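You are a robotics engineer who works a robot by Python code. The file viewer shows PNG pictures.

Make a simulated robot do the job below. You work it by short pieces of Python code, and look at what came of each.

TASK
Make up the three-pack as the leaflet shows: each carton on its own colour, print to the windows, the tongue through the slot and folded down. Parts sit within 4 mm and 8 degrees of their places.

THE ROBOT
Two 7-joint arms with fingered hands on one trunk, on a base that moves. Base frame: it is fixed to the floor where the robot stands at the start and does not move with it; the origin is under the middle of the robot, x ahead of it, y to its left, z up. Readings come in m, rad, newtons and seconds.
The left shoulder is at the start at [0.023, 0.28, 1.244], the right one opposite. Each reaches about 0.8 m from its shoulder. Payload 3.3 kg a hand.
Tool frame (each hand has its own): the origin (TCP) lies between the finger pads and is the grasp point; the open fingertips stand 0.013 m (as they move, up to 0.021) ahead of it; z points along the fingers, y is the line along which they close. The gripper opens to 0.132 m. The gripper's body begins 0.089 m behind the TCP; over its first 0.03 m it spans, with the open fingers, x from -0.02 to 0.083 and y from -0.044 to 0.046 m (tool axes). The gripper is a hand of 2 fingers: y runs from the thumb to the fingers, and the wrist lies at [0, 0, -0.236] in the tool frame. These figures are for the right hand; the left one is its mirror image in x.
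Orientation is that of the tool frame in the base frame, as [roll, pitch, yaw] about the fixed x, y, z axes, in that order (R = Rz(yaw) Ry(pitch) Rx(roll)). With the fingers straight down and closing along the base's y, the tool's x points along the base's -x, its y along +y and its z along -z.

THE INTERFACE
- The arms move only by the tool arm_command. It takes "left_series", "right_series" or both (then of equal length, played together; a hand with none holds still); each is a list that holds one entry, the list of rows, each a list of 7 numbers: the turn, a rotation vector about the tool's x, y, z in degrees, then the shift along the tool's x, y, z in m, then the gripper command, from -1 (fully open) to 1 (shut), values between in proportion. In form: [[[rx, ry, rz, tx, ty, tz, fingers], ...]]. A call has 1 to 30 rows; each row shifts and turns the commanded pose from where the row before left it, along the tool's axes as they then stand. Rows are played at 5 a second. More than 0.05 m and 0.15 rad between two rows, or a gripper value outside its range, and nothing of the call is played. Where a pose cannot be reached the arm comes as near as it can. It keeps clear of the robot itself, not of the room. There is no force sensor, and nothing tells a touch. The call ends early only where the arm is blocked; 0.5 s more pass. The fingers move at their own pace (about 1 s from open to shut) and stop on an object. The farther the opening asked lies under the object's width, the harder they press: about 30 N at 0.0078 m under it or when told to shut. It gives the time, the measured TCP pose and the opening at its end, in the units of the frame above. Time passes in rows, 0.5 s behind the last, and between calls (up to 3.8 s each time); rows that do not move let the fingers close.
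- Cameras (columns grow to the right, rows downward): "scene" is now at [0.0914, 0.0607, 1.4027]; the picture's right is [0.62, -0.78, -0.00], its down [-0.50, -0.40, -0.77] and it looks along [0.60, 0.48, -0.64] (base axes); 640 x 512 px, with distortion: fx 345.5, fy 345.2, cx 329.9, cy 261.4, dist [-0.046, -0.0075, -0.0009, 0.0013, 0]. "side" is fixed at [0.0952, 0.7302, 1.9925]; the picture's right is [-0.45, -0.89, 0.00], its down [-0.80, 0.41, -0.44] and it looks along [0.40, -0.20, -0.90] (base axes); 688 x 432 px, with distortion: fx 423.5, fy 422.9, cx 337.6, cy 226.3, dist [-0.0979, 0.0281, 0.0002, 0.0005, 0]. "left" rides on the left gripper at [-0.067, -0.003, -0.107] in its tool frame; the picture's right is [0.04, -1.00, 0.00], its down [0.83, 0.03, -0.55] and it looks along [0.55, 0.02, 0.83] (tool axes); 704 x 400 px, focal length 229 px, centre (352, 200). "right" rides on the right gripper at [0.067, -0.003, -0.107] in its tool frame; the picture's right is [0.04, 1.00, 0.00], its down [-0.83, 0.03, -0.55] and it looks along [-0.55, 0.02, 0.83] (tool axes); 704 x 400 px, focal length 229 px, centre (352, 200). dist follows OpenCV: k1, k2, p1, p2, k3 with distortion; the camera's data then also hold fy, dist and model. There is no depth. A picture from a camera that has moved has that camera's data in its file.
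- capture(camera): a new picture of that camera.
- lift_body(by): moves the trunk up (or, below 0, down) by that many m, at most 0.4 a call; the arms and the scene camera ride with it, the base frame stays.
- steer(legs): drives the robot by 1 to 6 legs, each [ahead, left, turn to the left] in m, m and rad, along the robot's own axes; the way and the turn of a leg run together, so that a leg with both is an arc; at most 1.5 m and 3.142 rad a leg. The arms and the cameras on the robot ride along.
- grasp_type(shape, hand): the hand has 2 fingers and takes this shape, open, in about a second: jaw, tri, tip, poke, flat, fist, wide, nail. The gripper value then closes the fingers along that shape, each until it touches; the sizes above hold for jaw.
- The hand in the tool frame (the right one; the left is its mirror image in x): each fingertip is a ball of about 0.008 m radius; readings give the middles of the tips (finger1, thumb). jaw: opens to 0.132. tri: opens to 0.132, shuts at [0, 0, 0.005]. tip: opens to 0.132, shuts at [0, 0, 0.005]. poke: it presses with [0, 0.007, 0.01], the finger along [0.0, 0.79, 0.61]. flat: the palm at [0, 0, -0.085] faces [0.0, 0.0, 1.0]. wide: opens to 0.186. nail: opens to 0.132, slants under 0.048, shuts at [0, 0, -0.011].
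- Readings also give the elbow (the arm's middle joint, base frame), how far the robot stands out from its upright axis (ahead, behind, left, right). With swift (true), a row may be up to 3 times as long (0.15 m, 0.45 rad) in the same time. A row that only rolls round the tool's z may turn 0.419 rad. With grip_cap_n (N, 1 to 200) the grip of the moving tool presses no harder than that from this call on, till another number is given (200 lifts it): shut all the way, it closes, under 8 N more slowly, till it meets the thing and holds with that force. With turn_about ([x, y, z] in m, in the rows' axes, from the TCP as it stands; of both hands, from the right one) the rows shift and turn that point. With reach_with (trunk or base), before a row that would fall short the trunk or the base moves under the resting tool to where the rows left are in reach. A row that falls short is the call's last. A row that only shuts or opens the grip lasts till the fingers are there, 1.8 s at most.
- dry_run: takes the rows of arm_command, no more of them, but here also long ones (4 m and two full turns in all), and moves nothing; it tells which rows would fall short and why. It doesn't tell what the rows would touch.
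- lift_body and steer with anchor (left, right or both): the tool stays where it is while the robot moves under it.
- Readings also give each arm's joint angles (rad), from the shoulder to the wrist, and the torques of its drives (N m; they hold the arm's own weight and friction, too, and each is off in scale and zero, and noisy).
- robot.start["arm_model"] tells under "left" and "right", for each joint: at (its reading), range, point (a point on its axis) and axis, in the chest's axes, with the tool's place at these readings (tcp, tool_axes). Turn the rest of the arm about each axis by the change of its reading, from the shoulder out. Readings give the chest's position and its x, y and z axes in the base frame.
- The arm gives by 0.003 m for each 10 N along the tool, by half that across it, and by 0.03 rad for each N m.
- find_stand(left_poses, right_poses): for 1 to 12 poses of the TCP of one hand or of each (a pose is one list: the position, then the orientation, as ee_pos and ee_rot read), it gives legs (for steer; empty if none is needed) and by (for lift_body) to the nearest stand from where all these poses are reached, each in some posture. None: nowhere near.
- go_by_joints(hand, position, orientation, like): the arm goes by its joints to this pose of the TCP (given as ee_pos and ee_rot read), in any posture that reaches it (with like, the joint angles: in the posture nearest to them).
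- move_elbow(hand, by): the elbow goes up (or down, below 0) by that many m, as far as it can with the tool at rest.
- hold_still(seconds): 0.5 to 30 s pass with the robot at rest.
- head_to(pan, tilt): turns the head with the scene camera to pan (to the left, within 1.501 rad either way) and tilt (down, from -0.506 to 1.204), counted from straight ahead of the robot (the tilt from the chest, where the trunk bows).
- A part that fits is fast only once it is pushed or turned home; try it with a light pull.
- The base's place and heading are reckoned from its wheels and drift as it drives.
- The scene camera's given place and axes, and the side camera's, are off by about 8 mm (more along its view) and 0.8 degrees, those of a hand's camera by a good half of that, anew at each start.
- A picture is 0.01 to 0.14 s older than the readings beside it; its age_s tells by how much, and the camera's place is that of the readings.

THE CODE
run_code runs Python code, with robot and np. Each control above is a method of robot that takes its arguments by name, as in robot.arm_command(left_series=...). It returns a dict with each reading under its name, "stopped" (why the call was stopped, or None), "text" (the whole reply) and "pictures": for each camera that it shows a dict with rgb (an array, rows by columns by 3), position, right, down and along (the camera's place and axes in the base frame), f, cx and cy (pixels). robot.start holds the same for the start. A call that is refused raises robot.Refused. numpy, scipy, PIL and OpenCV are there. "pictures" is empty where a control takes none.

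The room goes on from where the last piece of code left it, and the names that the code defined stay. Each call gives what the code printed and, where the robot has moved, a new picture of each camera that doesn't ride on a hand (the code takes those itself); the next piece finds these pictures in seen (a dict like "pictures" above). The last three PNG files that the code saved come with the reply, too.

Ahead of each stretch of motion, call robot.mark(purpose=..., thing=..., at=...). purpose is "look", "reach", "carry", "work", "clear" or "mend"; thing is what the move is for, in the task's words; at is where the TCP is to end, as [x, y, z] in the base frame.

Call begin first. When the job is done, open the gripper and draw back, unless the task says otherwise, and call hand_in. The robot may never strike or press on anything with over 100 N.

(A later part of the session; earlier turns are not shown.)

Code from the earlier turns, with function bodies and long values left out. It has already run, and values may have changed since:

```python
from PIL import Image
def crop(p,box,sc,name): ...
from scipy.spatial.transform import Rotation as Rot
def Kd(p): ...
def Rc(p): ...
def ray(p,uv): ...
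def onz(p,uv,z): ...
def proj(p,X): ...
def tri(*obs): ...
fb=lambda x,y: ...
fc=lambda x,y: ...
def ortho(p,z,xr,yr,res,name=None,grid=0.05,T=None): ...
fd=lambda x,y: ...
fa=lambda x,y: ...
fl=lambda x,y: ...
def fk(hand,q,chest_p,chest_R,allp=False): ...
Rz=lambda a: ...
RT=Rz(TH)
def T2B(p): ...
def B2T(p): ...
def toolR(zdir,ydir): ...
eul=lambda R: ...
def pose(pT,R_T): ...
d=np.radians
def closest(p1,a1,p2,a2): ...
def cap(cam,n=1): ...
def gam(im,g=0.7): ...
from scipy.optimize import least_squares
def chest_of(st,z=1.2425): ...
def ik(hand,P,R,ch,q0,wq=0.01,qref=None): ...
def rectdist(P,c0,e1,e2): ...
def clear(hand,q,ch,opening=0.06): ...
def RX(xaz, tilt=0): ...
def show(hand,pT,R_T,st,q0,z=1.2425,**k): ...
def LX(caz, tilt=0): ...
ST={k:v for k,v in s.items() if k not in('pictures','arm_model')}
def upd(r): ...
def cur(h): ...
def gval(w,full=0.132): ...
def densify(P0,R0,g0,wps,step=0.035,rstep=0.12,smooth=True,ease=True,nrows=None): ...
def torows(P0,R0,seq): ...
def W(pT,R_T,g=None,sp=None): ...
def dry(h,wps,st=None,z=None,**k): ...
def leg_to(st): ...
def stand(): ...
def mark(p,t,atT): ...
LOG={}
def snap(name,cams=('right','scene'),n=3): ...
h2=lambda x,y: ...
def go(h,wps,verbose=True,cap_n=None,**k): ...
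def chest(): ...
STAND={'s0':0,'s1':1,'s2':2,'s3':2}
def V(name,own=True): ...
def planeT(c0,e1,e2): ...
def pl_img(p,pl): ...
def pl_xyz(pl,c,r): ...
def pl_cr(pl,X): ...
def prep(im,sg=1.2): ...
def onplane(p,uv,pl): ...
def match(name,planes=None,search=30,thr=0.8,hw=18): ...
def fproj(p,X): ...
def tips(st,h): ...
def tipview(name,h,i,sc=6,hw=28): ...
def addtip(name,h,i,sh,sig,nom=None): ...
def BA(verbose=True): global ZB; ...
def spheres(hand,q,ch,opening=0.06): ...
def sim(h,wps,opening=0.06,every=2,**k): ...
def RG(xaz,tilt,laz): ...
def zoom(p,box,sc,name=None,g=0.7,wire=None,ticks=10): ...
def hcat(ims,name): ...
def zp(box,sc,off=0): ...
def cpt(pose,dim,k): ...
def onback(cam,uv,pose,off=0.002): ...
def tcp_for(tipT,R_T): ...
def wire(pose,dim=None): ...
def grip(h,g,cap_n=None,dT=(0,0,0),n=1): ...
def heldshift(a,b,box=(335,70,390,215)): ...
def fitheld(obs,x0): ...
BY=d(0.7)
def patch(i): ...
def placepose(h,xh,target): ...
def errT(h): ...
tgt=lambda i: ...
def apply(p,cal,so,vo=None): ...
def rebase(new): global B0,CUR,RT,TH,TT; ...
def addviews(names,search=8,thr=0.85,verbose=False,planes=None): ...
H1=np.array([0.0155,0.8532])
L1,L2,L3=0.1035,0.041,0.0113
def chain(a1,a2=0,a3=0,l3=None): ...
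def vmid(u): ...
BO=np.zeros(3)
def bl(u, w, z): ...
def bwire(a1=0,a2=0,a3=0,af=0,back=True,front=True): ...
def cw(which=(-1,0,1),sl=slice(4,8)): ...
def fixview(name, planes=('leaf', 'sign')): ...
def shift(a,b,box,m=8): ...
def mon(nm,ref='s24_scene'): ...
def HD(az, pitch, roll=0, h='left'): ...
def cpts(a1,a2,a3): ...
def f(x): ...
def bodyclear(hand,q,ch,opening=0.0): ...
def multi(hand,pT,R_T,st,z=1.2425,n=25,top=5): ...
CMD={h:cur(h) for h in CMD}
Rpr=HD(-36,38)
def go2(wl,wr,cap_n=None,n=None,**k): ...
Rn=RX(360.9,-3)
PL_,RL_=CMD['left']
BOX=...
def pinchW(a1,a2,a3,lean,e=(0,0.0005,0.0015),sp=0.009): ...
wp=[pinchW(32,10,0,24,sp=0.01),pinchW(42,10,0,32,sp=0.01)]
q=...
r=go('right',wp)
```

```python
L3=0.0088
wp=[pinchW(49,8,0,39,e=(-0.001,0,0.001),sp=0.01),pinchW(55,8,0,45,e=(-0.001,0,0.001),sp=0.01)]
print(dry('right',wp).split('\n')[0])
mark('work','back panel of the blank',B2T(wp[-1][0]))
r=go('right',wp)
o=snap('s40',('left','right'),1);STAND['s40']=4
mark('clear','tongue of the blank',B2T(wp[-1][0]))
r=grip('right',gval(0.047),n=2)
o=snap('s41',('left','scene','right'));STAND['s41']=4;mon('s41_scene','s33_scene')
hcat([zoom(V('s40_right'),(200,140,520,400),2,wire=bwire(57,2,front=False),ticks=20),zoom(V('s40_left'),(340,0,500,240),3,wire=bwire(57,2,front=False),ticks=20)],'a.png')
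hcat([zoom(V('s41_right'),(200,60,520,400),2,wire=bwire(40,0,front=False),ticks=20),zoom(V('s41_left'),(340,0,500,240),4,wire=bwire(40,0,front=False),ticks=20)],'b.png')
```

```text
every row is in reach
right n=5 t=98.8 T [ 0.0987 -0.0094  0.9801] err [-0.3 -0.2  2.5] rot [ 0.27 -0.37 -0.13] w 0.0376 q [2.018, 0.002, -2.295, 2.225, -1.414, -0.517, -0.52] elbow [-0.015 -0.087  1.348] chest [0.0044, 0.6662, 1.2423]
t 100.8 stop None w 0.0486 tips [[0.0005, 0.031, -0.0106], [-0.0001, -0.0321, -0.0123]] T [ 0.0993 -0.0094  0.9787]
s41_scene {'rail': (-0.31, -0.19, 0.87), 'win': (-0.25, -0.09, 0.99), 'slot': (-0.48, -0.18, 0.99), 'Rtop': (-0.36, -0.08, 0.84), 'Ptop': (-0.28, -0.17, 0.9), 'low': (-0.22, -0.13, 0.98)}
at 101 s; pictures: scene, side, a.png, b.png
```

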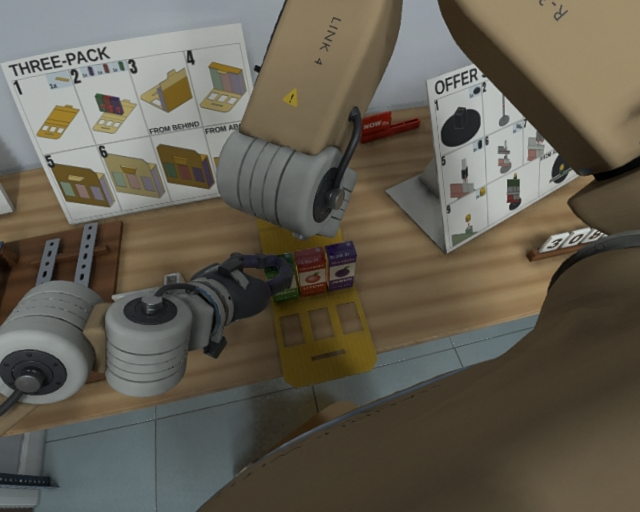

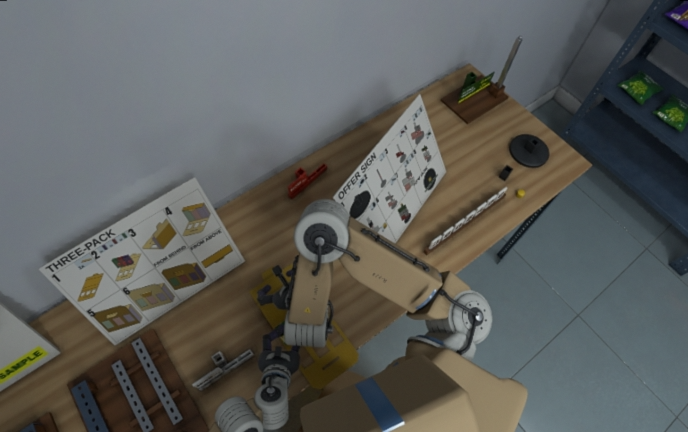

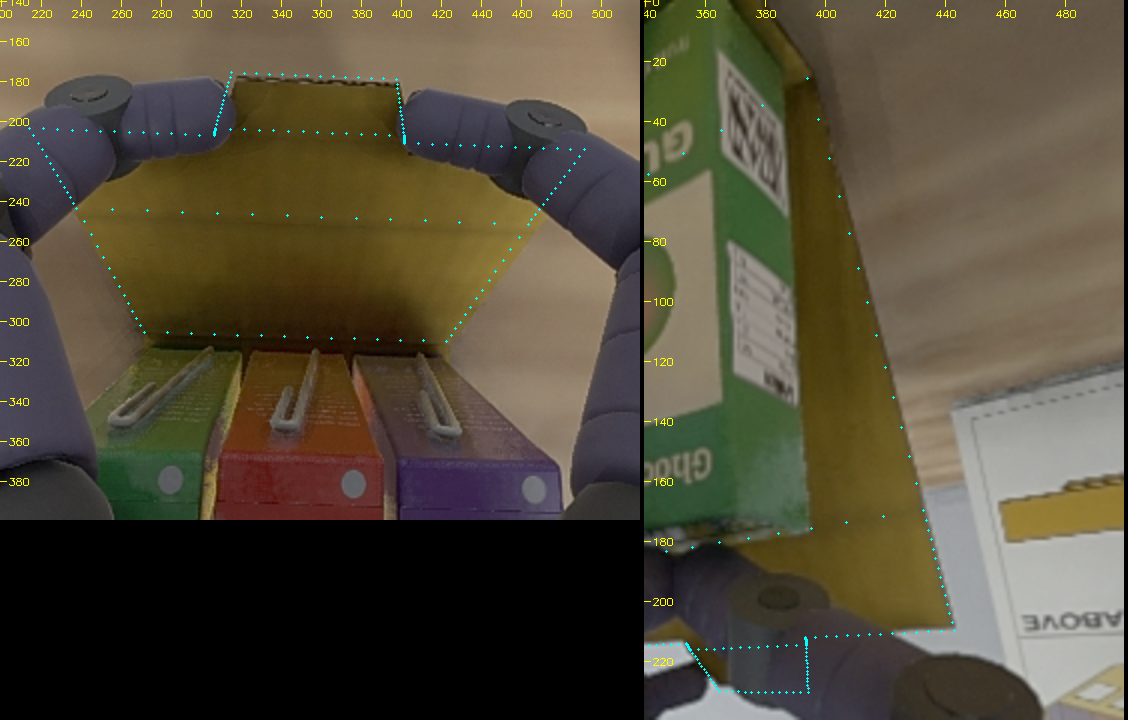

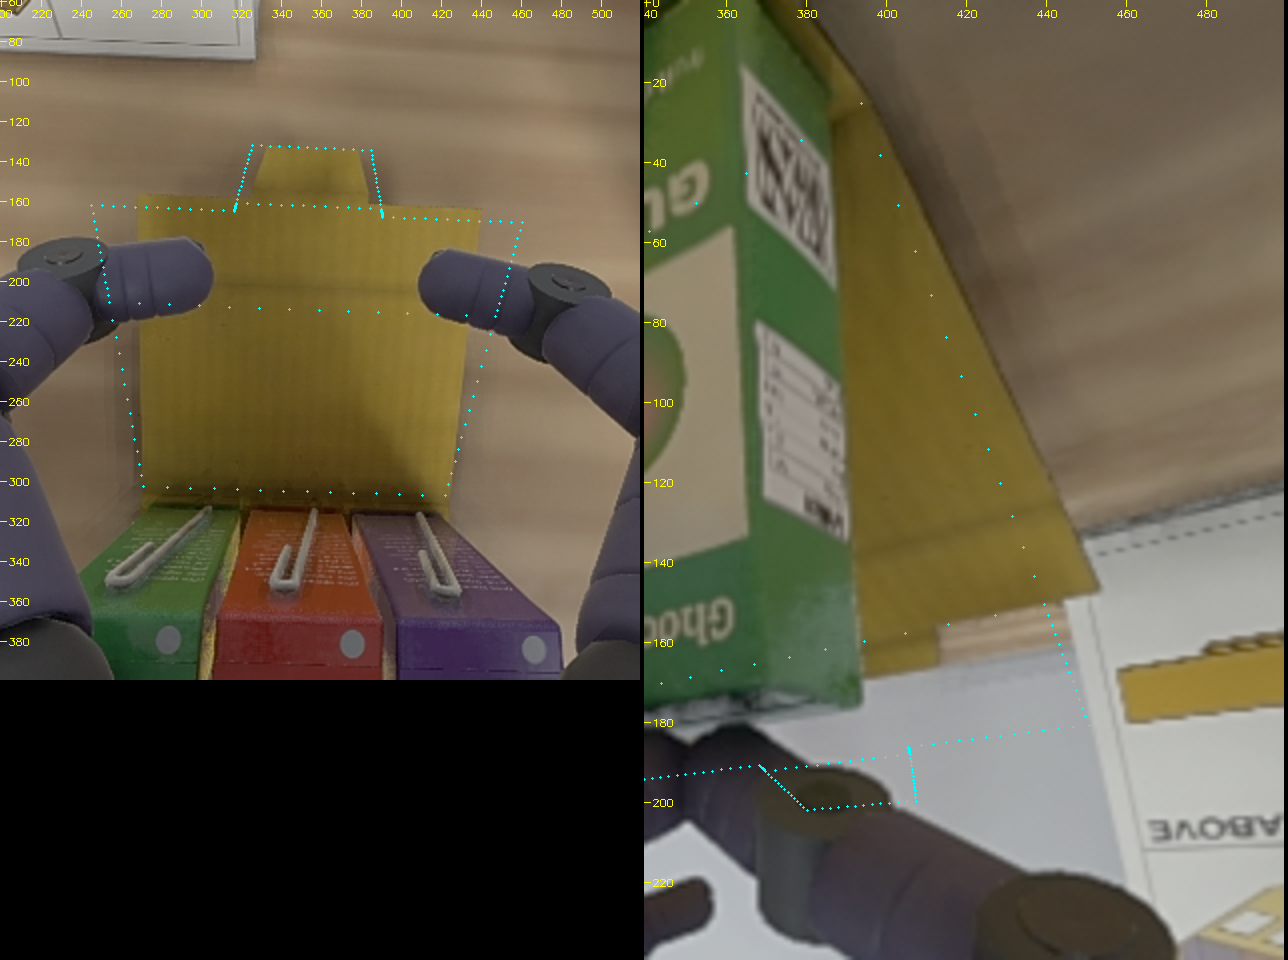

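```python
o=snap('s42',('left','right'));STAND['s42']=4
R=V('s42_right');Lc=V('s42_left')
hcat([zoom(R,(250,120,460,230),4,ticks=20),zoom(Lc,(380,100,470,190),7,ticks=20)],'a.png')
# finger joints of the left hand in its tool frame
P,Rm=cur('left');Lv=V('s36_left');st=LOG['s36_left']['st'];P=np.array(st['left_ee_pos']);Rm=Rot.from_euler('xyz',st['left_ee_rot']).as_matrix()
for uv in[(308,198),(386,198),(261,237),(448,231)]:
    o_,v=ray(Lv,uv);o_=(o_-P)@Rm;v=v@Rm;print('jaw',(o_+v*(-0.010-o_[0])/v[0]).round(4))
st=LOG['s32_right']['st'];P=np.array(st['right_ee_pos']);Rm=Rot.from_euler('xyz',st['right_ee_rot']).as_matrix()
for uv in[(278,186),(431,192)]:
    o_,v=ray(V('s32_right'),uv);o_=(o_-P)@Rm;v=v@Rm;print('nail',(o_+v*(0.010-o_[0])/v[0]).round(4))
```

```text
jaw [-0.01    0.0218 -0.0141]
jaw [-0.01   -0.017  -0.0172]
jaw [-0.01    0.0366 -0.0418]
jaw [-0.01   -0.038  -0.0426]
nail [ 0.01   -0.0322 -0.0221]
nail [ 0.01    0.0283 -0.0223]
at 101 s; pictures: a.png
```

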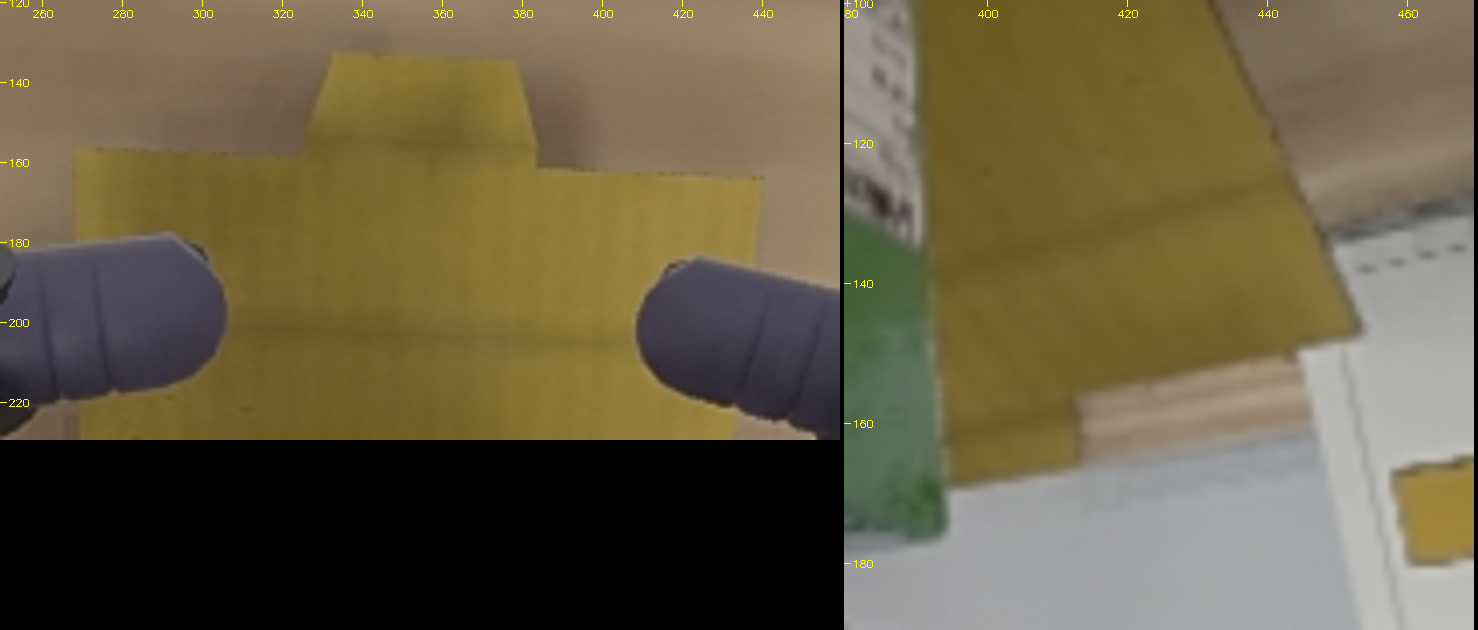

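```python
za=zp((250,120),4);zb=zp((380,100),7,844)
ob=[(R,k,za(*p)) for k,p in dict(tL=(334,52),tR=(516,61),lL=(75,149),lR=(763,180),bL=(304,158),bR=(537,167)).items()]+[(Lc,k,zb(*p)) for k,p in dict(lL=(1364,333),bL=(1078,396),tL=(1082,466),hL=(1289,177)).items()]
def fitang(ob,x0,free_off=True):
    b0=BO.copy()
    def f(x):
        BO[:]=b0+x[3:];c=cpts(*x[:3]);return np.r_[np.concatenate([proj(cam,c[k])[0]-uv for cam,k,uv in ob]),x[3:]/[0.001,0.001,0.006]]
    r=least_squares(f,np.r_[x0,0,0,0],x_scale=[1,1,1,.001,.001,.01]);BO[:]=b0
    print('angles',r.x[:3].round(1),'off',(r.x[3:]*[1000,1000,57.3]).round(1),'res',r.fun.round(1));return r.x
x=fitang(ob,[22,0,0])
print({k:B2T(v).round(4) for k,v in cpts(*x[:3]).items()})
```

```text
angles [21.3  2.3 -3.8] off [-2.9 -0.1 -0.3] res [-0.3 -0.6 -1.1 -0.6 -0.1 -1.2 -1.8 -1.  -1.  -0.8 -0.7 -0.4 -1.4  0.6 -2.8  0.2 -1.  -0.2 -1.5 -0.3 -2.9 -0.1 -0.9]
{'tL': array([0.1635, 0.0115, 0.9142]), 'tR': array([ 0.1639, -0.0263,  0.9142]), 'lL': array([0.1421, 0.0656, 0.9065]), 'lR': array([ 0.1439, -0.0809,  0.9065]), 'hL': array([0.1071, 0.0652, 0.8913]), 'hR': array([ 0.1088, -0.0814,  0.8913]), 'bL': array([0.1427, 0.0175, 0.9065]), 'bR': array([ 0.1433, -0.0329,  0.9065]), 'kL': array([0.1452, 0.0169, 0.9076]), 'kR': array([ 0.1458, -0.0321,  0.9076])}
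at 101 s; pictures: none, as the robot has not moved
```

```python
def barW(c,lean=0,g=None,sp=0.012,e=(0,0.0,0.0015),dv=0.0):
    R=RX(360.9,-lean);P=np.array([c[0],-0.0090+np.tan(BY)*(c[0]-0.12)+dv,c[1]])+0.0115*R[:,2]-np.array(e)
    return W(P,R,g,sp)
ev=lambda a:np.array([np.cos(d(a)),np.sin(d(a))])
def barc(a1,b,r2,Rb=0.0087): return H1+[BO[0],0]+L1*ev(a1)+r2*ev(a1+b)+Rb*ev(a1+b-90)
def leftW(tip,R,ytip,g=None,sp=0.012,e=(-0.002,-0.001,0.002)):
    return W(np.array(tip)-R@np.array([0,ytip,0.005])-np.array(e),R,g,sp)
gb=gval(0.016)
wr=[barW([0.145,0.968],26,gval(0.03),0.02),barW([0.183,0.928],6,gb,0.02),barW([0.183,0.900],0,gb,0.015),barW(barc(19.5,0,0.051),0,gb,0.012)]
wl=[leftW([-0.0175,0.036,0.971],Rpr,0.0073,1.0),leftW([-0.023,0.040,0.971],Rpr,0.038,gval(0.06),0.01),leftW([-0.0245,0.040,0.9645],Rpr,0.038,gval(0.06),0.003)]
print(dry('right',wr).split('\n')[0]);print([B2T(w[0]).round(4) for w in wr])
q=np.array(ST['right_joint angles'])
for w in wr:
    q,ep,er=ik('right',w[0],w[1],chest(),q);print(q.round(2),clear('right',q,chest(),0.02))
mark('reach','back panel of the blank',B2T(wr[-1][0]))
r=go2(wl,wr,cap_n=60)
print(ST['left_fingertips'],B2T(tips(ST,'left')),ST['right_fingertips'],B2T(tips(ST,'right')))
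o=snap('s43',('left','scene','right'));STAND['s43']=4;mon('s43_scene','s33_scene')
hcat([zoom(V('s43_right'),(200,100,520,400),2,ticks=20),zoom(V('s43_left'),(160,0,480,260),3,wire=cw(sl=slice(4,8)),ticks=20)],'a.png')
```

```text
every row is in reach
[array([ 0.15  , -0.0086,  0.9562]), array([ 0.1842, -0.0082,  0.9151]), array([ 0.183 , -0.0082,  0.887 ]), array([ 0.16  , -0.0085,  0.8836])]
[ 2.02  0.3  -2.29  1.82 -1.03 -0.17 -1.31] {'sign': (0.173, 20), 'leaf': (0.123, 24), 'wall': (0.281, 23)}
[ 1.87  0.23 -2.4   1.21 -0.9   0.41 -1.71] {'sign': (0.164, 14), 'leaf': (0.074, 24), 'wall': (0.2, 23)}
[ 1.76  0.16 -2.48  0.98 -0.87  0.6  -1.79] {'sign': (0.152, 8), 'leaf': (0.056, 22), 'wall': (0.189, 23)}
[ 1.79  0.21 -2.42  1.16 -0.87  0.49 -1.72] {'sign': (0.15, 8), 'leaf': (0.073, 22), 'wall': (0.212, 23)}
left n=11 t=103.6 [-0.0045  0.0727  0.9663] err [-1.1 -1.4  0.7] w 0.0589 q [1.047, 0.154, -1.33, 1.904, -0.829, -0.841, 0.035] tq [11.16, -1.64, 4.98, 1.56, 0.97, -0.18, 0.03]
right n=11 t=103.6 [ 0.1611 -0.0094  0.8855] err [ 1.1 -0.9  1.9] w 0.0149 q [1.698, 0.29, -2.135, 1.103, -1.127, 0.326, -1.897] tq [15.84, -0.26, 3.65, -1.56, -0.03, 0.08, -0.09]
[[-0.0001, 0.0377, 0.005], [0.0002, -0.0379, 0.0054]] [[-0.0236  0.0399  0.9631]
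 [ 0.0214  0.1007  0.9632]] [[-0.0005, 0.016, -0.0124], [0.0005, -0.0159, -0.0109]] [[ 0.1609 -0.0254  0.8979]
 [ 0.1614  0.0065  0.8964]]
s43_scene {'rail': (-0.48, 0.91, 0.81), 'win': (-0.07, 0.54, 0.99), 'slot': (-0.05, 0.52, 0.99), 'Rtop': (-0.11, 0.56, 0.94), 'Ptop': (-0.09, 0.51, 0.96), 'low': (-0.06, 0.49, 0.98)}
at 104 s; pictures: scene, side, a.png
```

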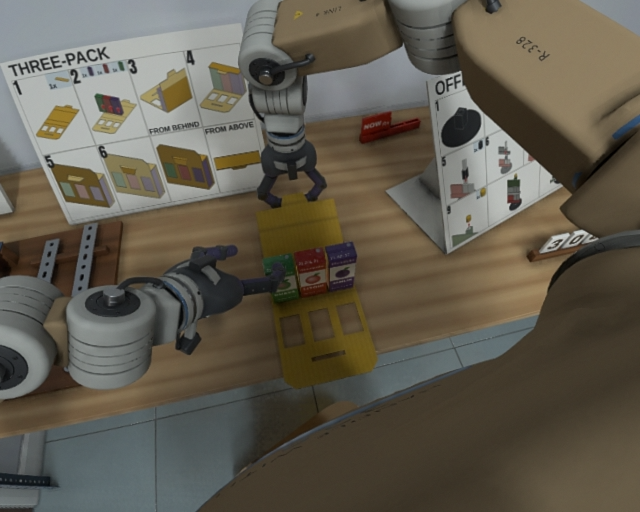

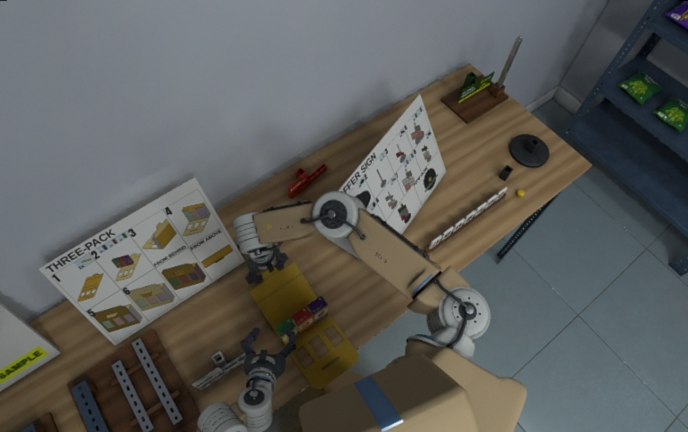

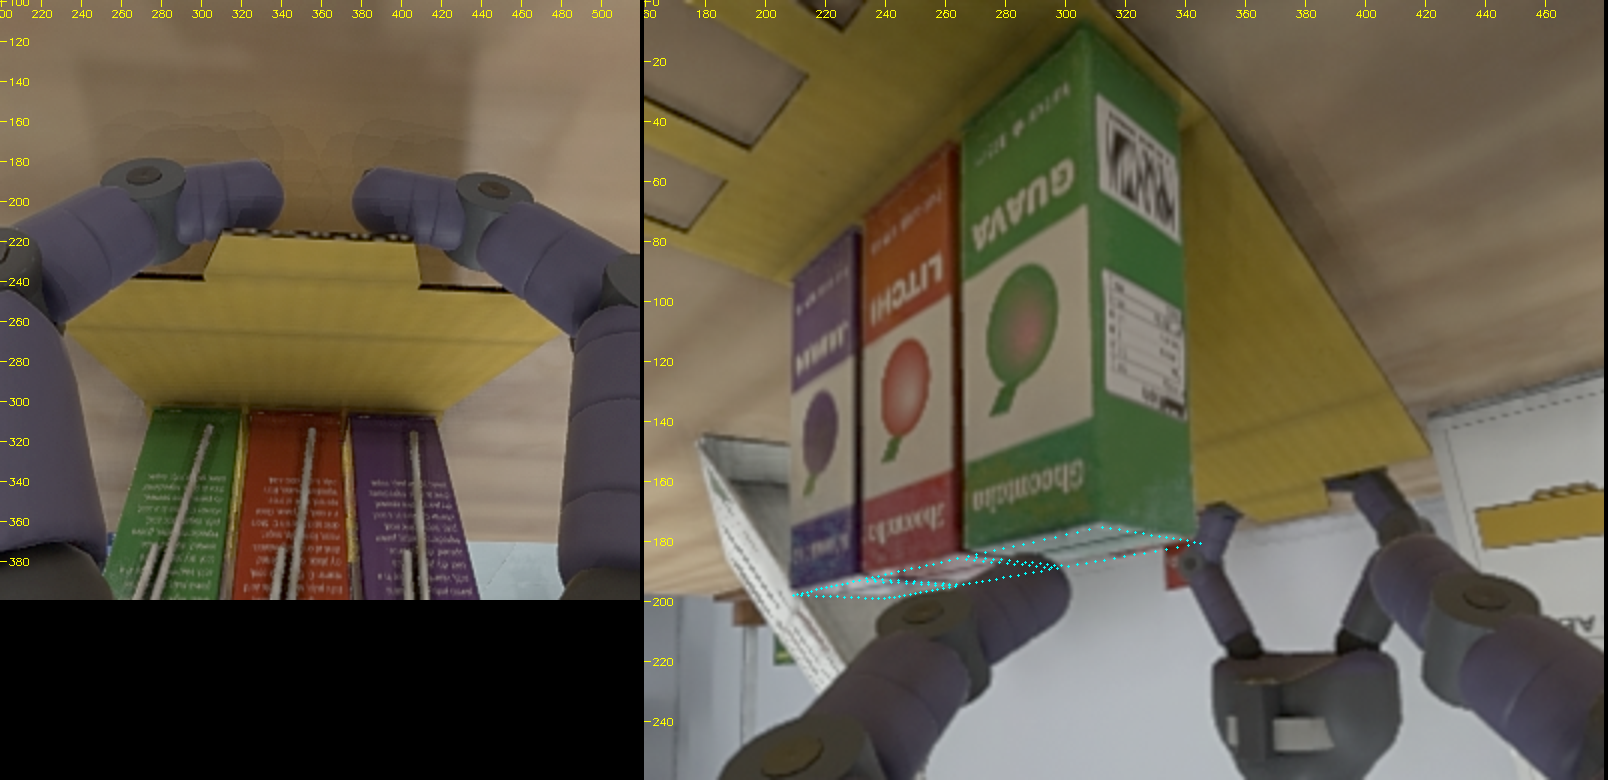

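```python
PL_,RL_=CMD['left']
mark('work','cartons (to hold them down)',B2T(PL_)+[0,0,-0.004])
r=go2([(PL_+RT@[-0.0005,0,-0.0058],RL_,None,0.002)],[barW(barc(20.5,0,0.0475),0,gb,0.004,e=(0.001,-0.0005,0.0015))])
print(ST['left_fingertips'],B2T(tips(ST,'left')))
tq=ST['left_joint torques'][0]
if tq<9.3:
    wr=[barW(barc(a,b,r2),0,gb,0.012) for a,b,r2 in[(28,3,0.047),(38,6,0.0465),(50,9,0.045),(61,12,0.043),(70,15,0.039)]]
    mark('work','back panel of the blank',B2T(wr[-1][0]))
    r=go('right',wr)
    print(ST['left_joint torques'],ST['right_joint torques'],B2T(tips(ST,'right')),B2T(tips(ST,'left')))
o=snap('s44',('left','scene','right'));STAND['s44']=4;mon('s44_scene','s33_scene')
hcat([zoom(V('s44_right'),(200,100,520,400),2,ticks=20,wire=bwire(70,15,front=False)),zoom(V('s44_left'),(160,0,480,300),3,wire=bwire(70,15,front=False),ticks=20)],'a.png')
```

```text
left n=4 t=104.9 [-0.0045  0.073   0.9647] err [-0.7 -1.1  4.9] w 0.0589 q [1.035, 0.162, -1.335, 1.901, -0.798, -0.833, 0.009] tq [8.87, 0.21, 2.49, -0.19, -0.15, -0.19, -0.22]
right n=4 t=104.9 [ 0.1551 -0.0081  0.8852] err [ 0.1 -0.   0.3] w 0.0149 q [1.702, 0.3, -2.124, 1.141, -1.131, 0.309, -1.876] tq [15.64, 0.55, 3.89, -1.24, -0.01, 0.05, -0.07]
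[[-0.0001, 0.0374, 0.005], [0.0002, -0.0379, 0.0054]] [[-0.0234  0.0405  0.9618]
 [ 0.0213  0.101   0.9613]]
right n=13 t=107.9 T [ 0.0589 -0.0117  0.9778] err [-0.  -1.9  2.2] rot [ 0.15 -0.06 -0.11] w 0.0161 q [1.986, 0.445, -2.014, 1.801, -1.229, 0.286, -1.429] elbow [ 0.017 -0.206  1.337] chest [0.005, 0.6677, 1.2417]
[9.01, -1.04, 1.99, 0.02, -0.37, -0.08, -0.18] [12.81, 0.27, 4.69, -1.03, -0.05, 0.2, -0.12] [[ 0.0586 -0.0277  0.9902]
 [ 0.0592  0.0042  0.9887]] [[-0.0242  0.0411  0.96  ]
 [ 0.0206  0.1022  0.9599]]
s44_scene {'rail': (0.22, -0.68, 0.82), 'win': (-0.17, -0.14, 0.99), 'slot': (-0.27, -0.07, 0.99), 'Rtop': (-0.28, -0.12, 0.71), 'Ptop': (-0.1, -0.27, 0.64), 'low': (-0.13, -0.21, 0.98)}
at 108 s; pictures: scene, side, a.png
```

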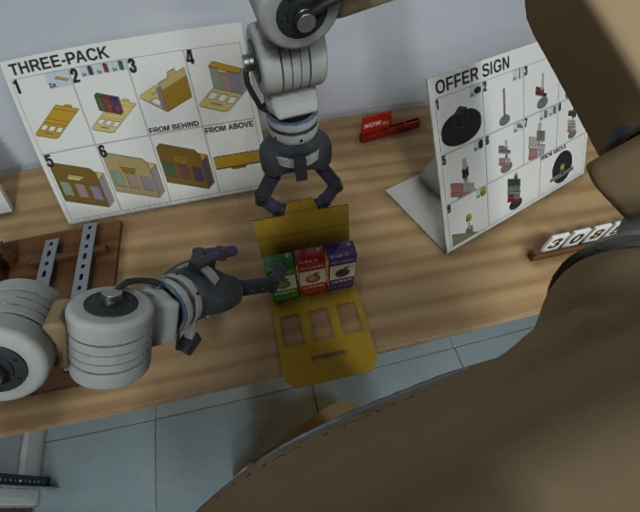

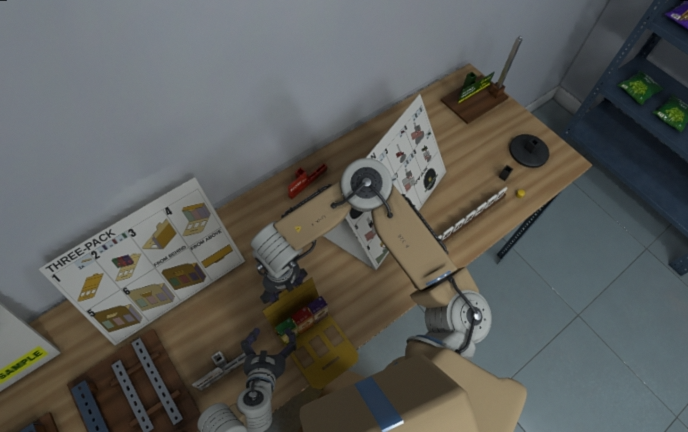

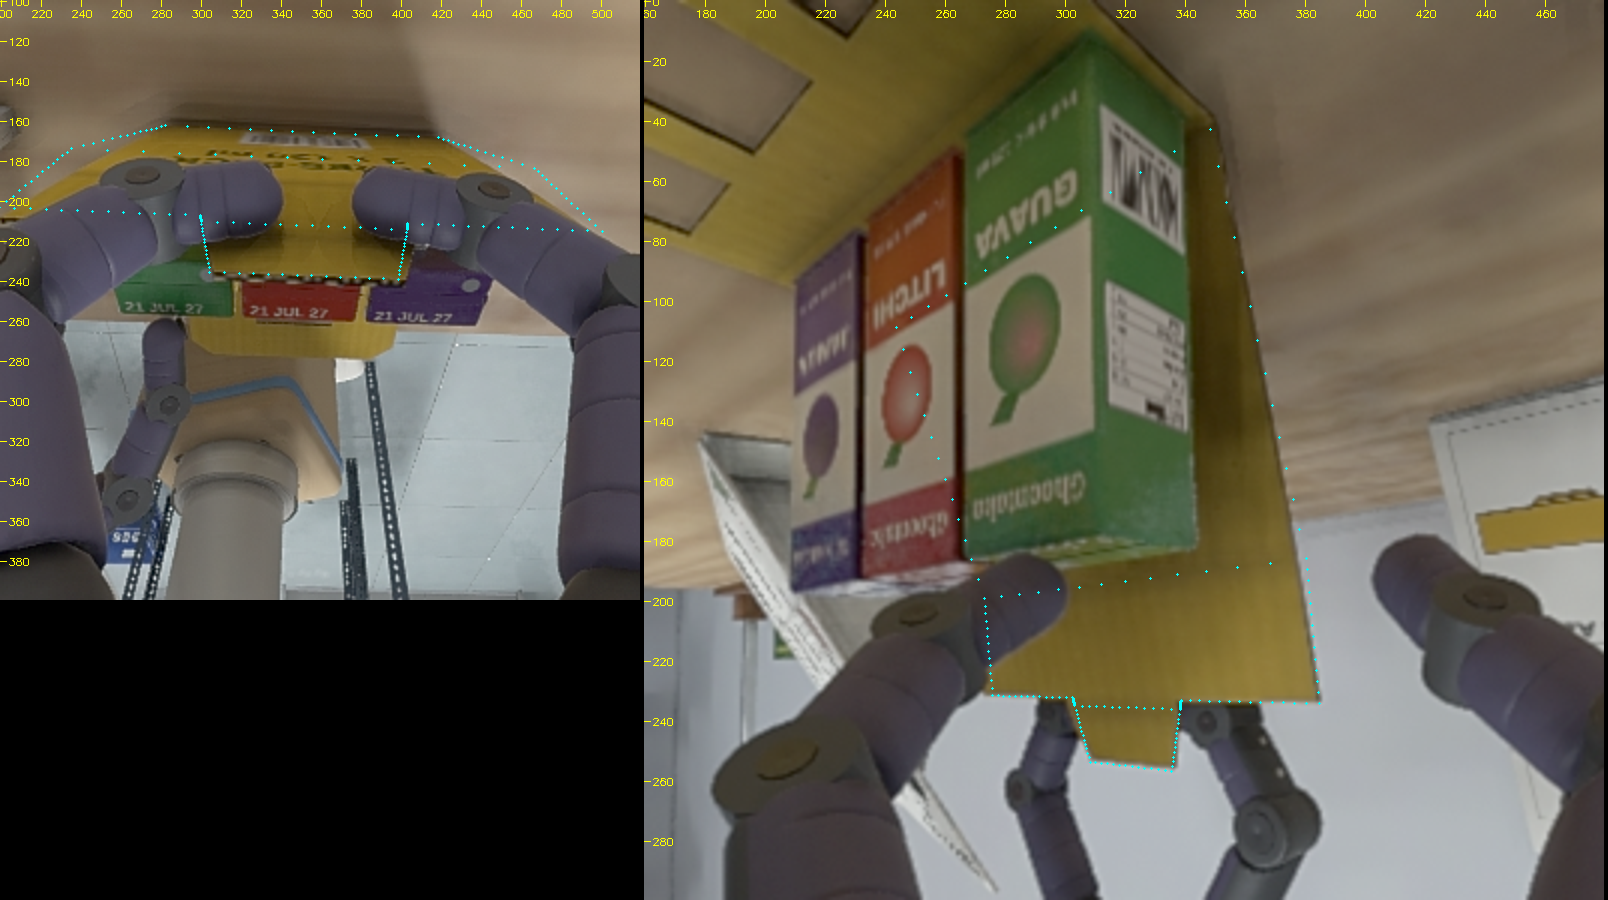

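```python
PL_,RL_=CMD['left']
E_=(0,-0.001,0.002)
wr=[barW(barc(a,b,r2,Rb),0,gb,0.009,e=E_) for a,b,r2,Rb in[(80,17,0.036,0.009),(87,22,0.034,0.009),(88,33,0.032,0.0087),(88,46,0.0305,0.0085)]]
mark('work','lid of the blank',B2T(wr[-1][0]))
r=go2([(PL_+RT@[0,0,-0.0008],RL_,None,0.002)],wr)
print(B2T(tips(ST,'right')),B2T(tips(ST,'left')),ST['right_fingertips'])
o=snap('s45',('left','scene','right'));STAND['s45']=4;mon('s45_scene','s33_scene')
hcat([zoom(V('s45_right'),(180,80,540,400),2,ticks=20,wire=bwire(88,46,front=False)),zoom(V('s45_left'),(160,0,440,300),3,wire=bwire(88,46,front=False),ticks=20)],'a.png')
```

```text
left n=8 t=110.0 [-0.0066  0.0732  0.9648] err [-2.8 -0.8  5.8] w 0.0599 q [1.033, 0.168, -1.333, 1.906, -0.798, -0.827, 0.01] tq [9.0, 0.23, 1.95, -1.08, -0.54, -0.34, -0.24]
right n=8 t=110.0 [ 0.0003 -0.01    0.9729] err [ 0.3 -0.5  1.9] w 0.0165 q [1.99, 0.44, -1.967, 2.051, -1.208, 0.22, -1.176] tq [10.15, -0.28, 4.25, 0.56, 0.2, 0.7, -0.02]
[[ 0.     -0.026   0.9853]
 [-0.0001  0.0061  0.9847]] [[-0.0256  0.0402  0.9617]
 [ 0.0192  0.1012  0.9612]] [[-0.0005, 0.016, -0.0124], [-0.0002, -0.0161, -0.0118]]
s45_scene {'rail': (-0.19, 0.02, 0.82), 'win': (-0.11, -0.03, 0.99), 'slot': (-0.32, -0.08, 0.99), 'Rtop': (0.21, 1.53, 0.57), 'Ptop': (-0.84, -4.26, 0.35), 'low': (0.07, 0.68, 0.96)}
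at 110 s; pictures: scene, side, a.png
```

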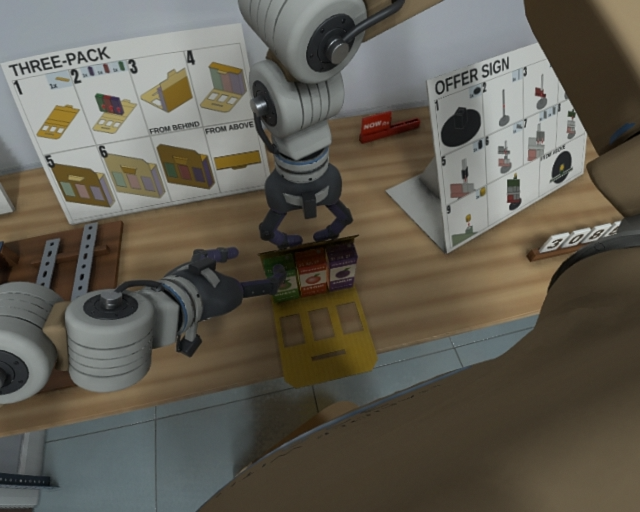

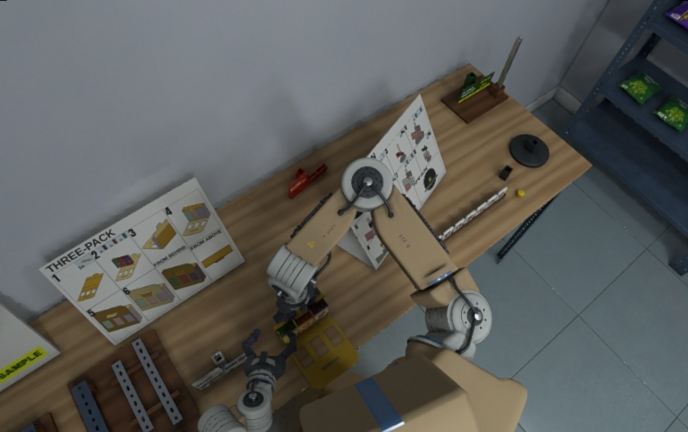

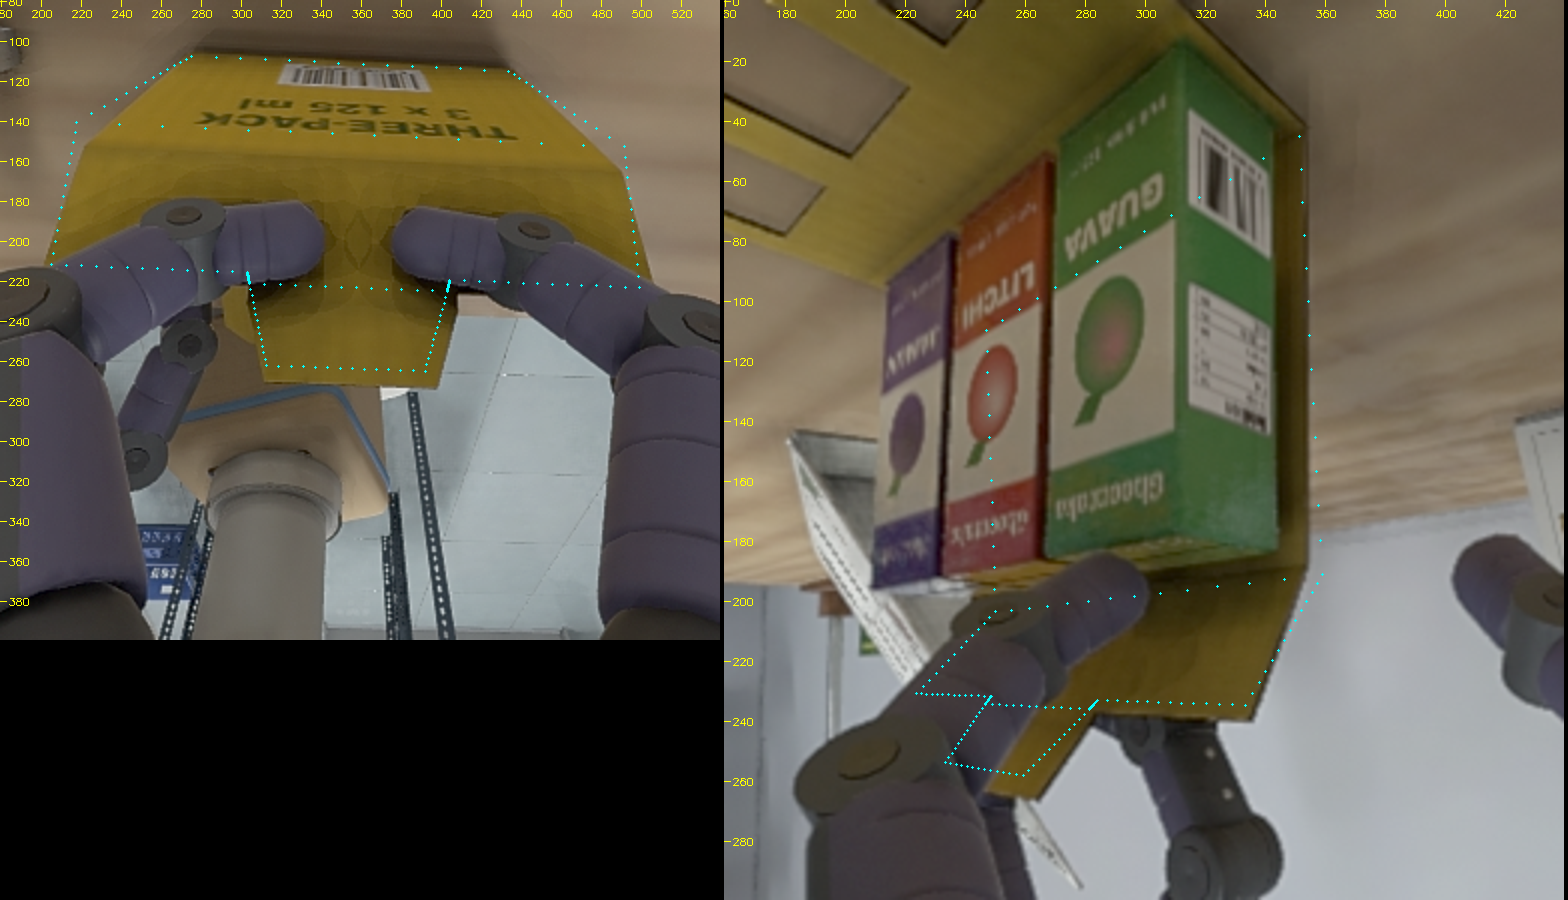

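```python
import inspect
o=snap('s46',('right','left','scene','side'));STAND['s46']=4
Image.fromarray(gam(o['scene']['rgb'],0.7)).resize((1280,1024),Image.BICUBIC).save('a.png')
hcat([gam(o['left']['rgb'],0.7),gam(o['right']['rgb'],0.7)],'b.png')
Image.fromarray(gam(o['side']['rgb'],0.7)).resize((1376,864),Image.BICUBIC).save('c.png')
print(ST['text'])
```

```text
time: 110.0
left_ee_pos: [0.3698, 0.7623, 0.9648]
left_ee_rot: [3.122, -0.912, -0.452]
left_gripper_width: 0.0599
left_shape: jaw
left_fingertips: [[-0.0003, 0.0378, 0.0054], [0.0002, -0.0379, 0.0054]]
left_joint angles: [1.033, 0.168, -1.333, 1.906, -0.798, -0.827, 0.01]
left_joint torques: [9.0, 0.23, 1.95, -1.08, -0.54, -0.34, -0.24]
left_elbow: [0.0727, 1.0649, 1.0986]
right_ee_pos: [0.3901, 0.6813, 0.9729]
right_ee_rot: [-3.139, -0.001, 0.176]
right_gripper_width: 0.0165
right_shape: nail
right_fingertips: [[-0.0005, 0.016, -0.0124], [-0.0002, -0.0161, -0.0118]]
right_joint angles: [1.99, 0.44, -1.967, 2.051, -1.208, 0.22, -1.176]
right_joint torques: [10.15, -0.28, 4.25, 0.56, 0.2, 0.7, -0.02]
right_elbow: [0.4377, 0.4899, 1.3432]
left joints allow a turn about the tool's z of: [3.84, -2.443]
right joints allow a turn about the tool's z of: [4.189, -1.92]
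trunk travel left (down, up): [-0.525, 0.236]
robot x, y, heading: [-0.0009, 0.6637, 0.563]
stands out: [0.431, 0.305, 0.362, 0.446]
chest position: [0.0048, 0.6678, 1.2435]
chest axes: [[0.8462, 0.5326, -0.0178], [-0.5327, 0.8463, -0.0001], [0.015, 0.0095, 0.9998]]
head pan, tilt: [-0.621, 1.0]
at 110 s; pictures: a.png, b.png, c.png
```

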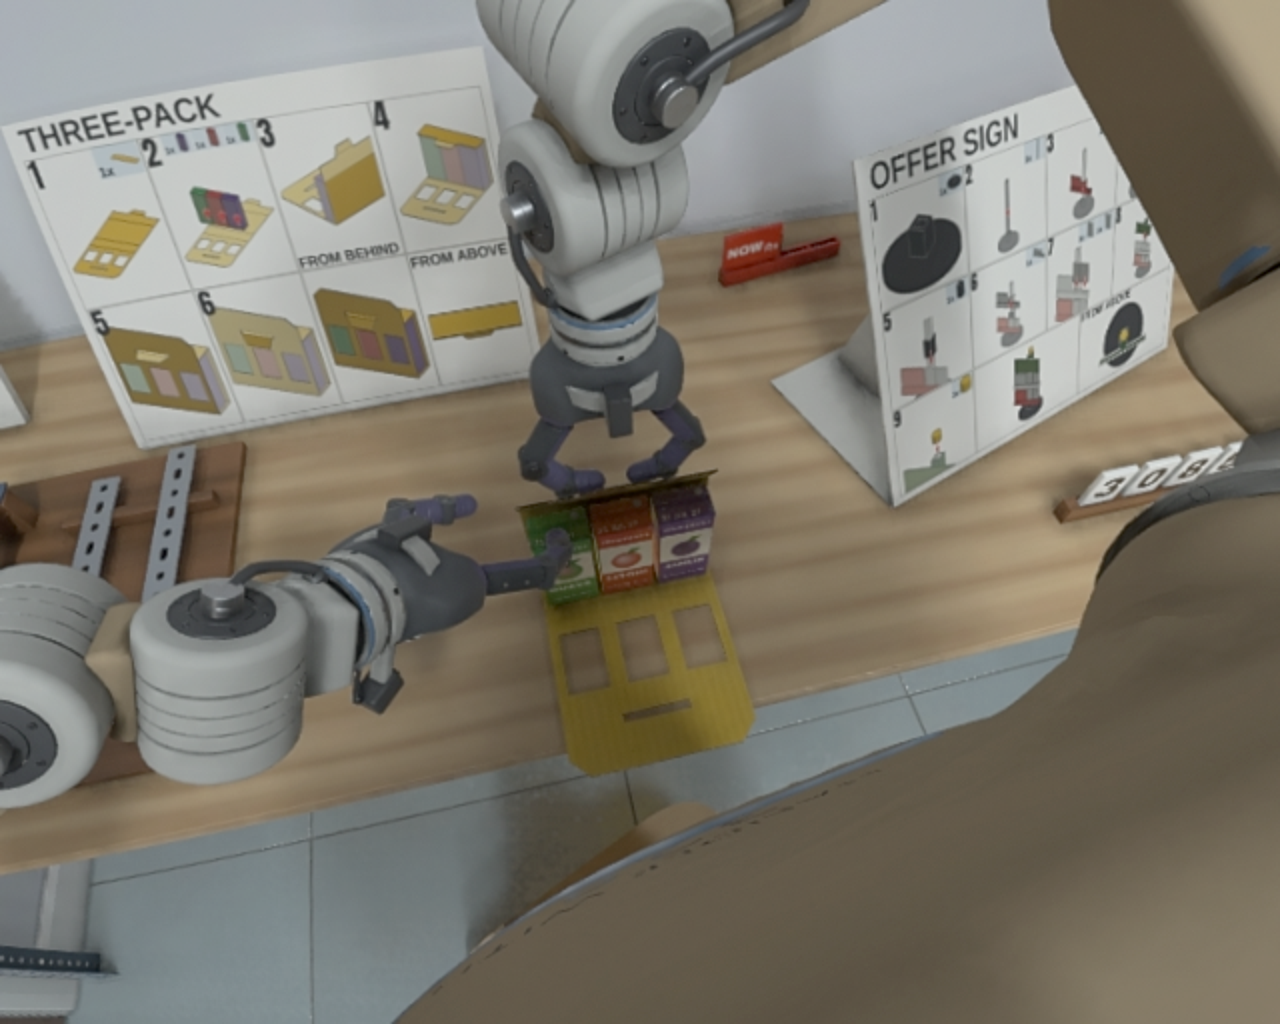

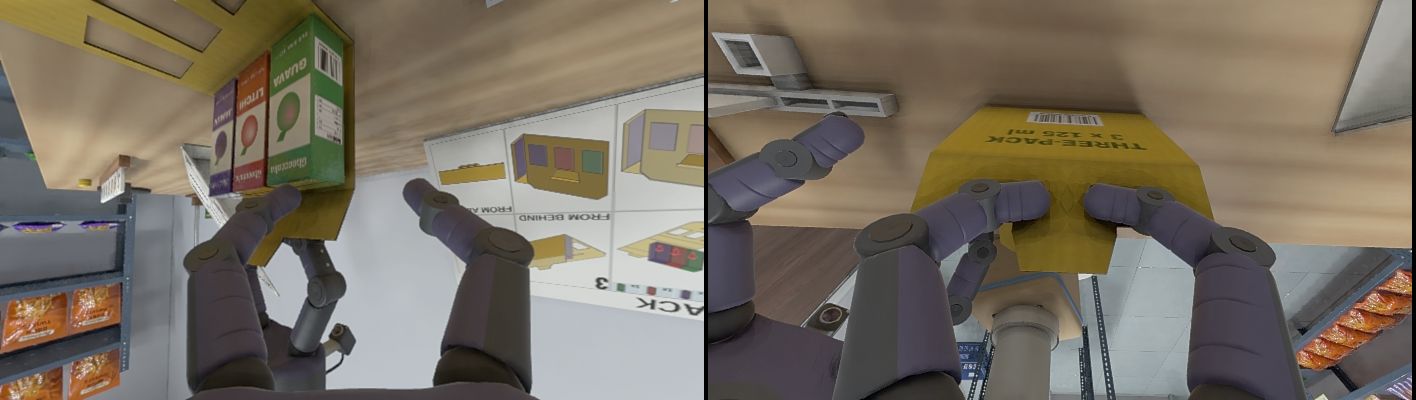

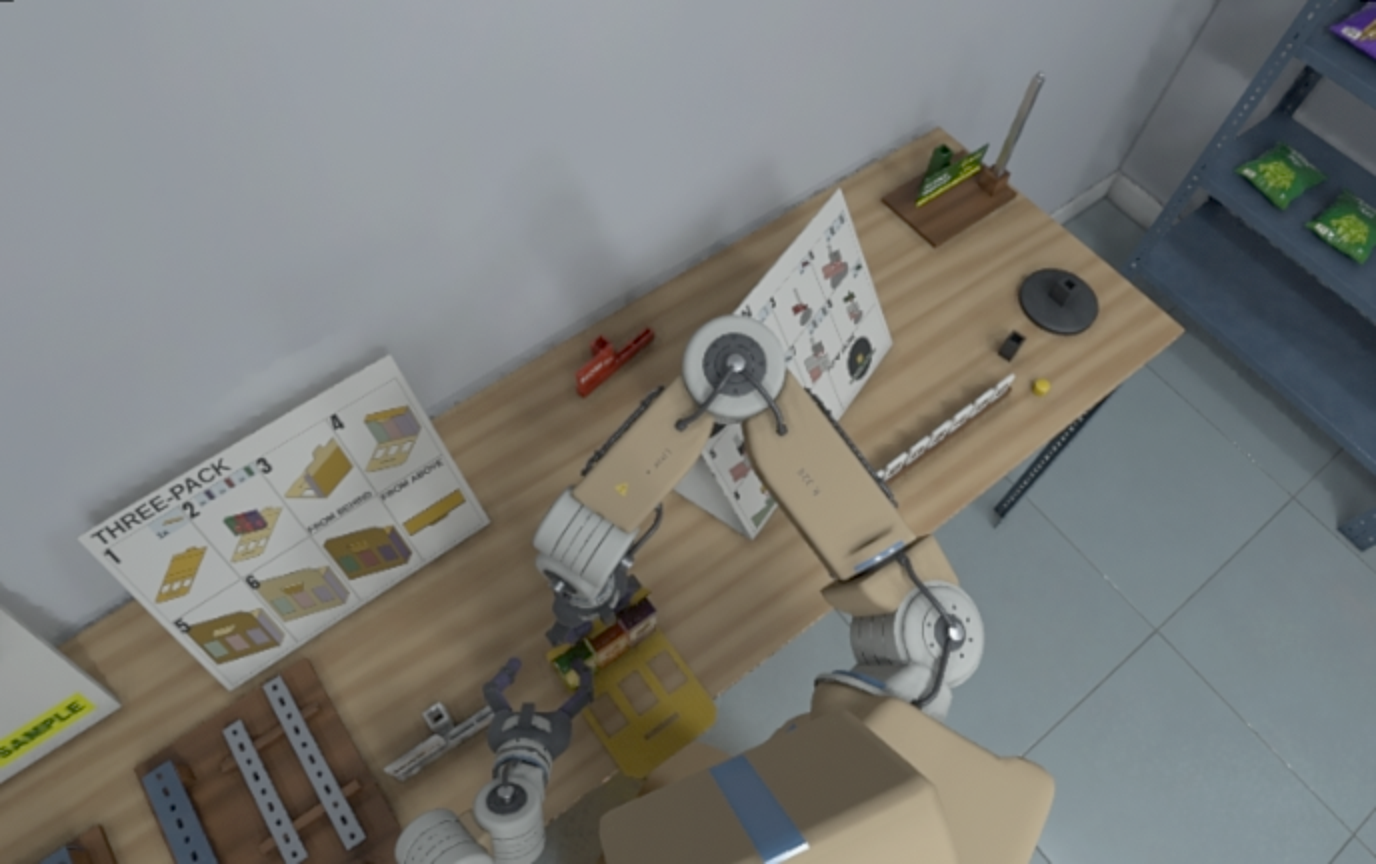

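```python
vl=V('s46_left');vr=V('s46_right');vs=V('s46_scene')
a=zoom(vl,(200,0,400,290),4,wire=bwire(93,32,-4,0)+cw())
b=zoom(vr,(190,90,530,290),3,wire=bwire(93,32,-4,0,front=False))
Image.fromarray(a).save('a.png');Image.fromarray(b).save('b.png')
a=zoom(vl,(200,0,400,290),4);b=zoom(vr,(190,90,530,290),3)
hcat([a,b],'c.png')
```

```text
at 110 s; pictures: a.png, b.png, c.png
```

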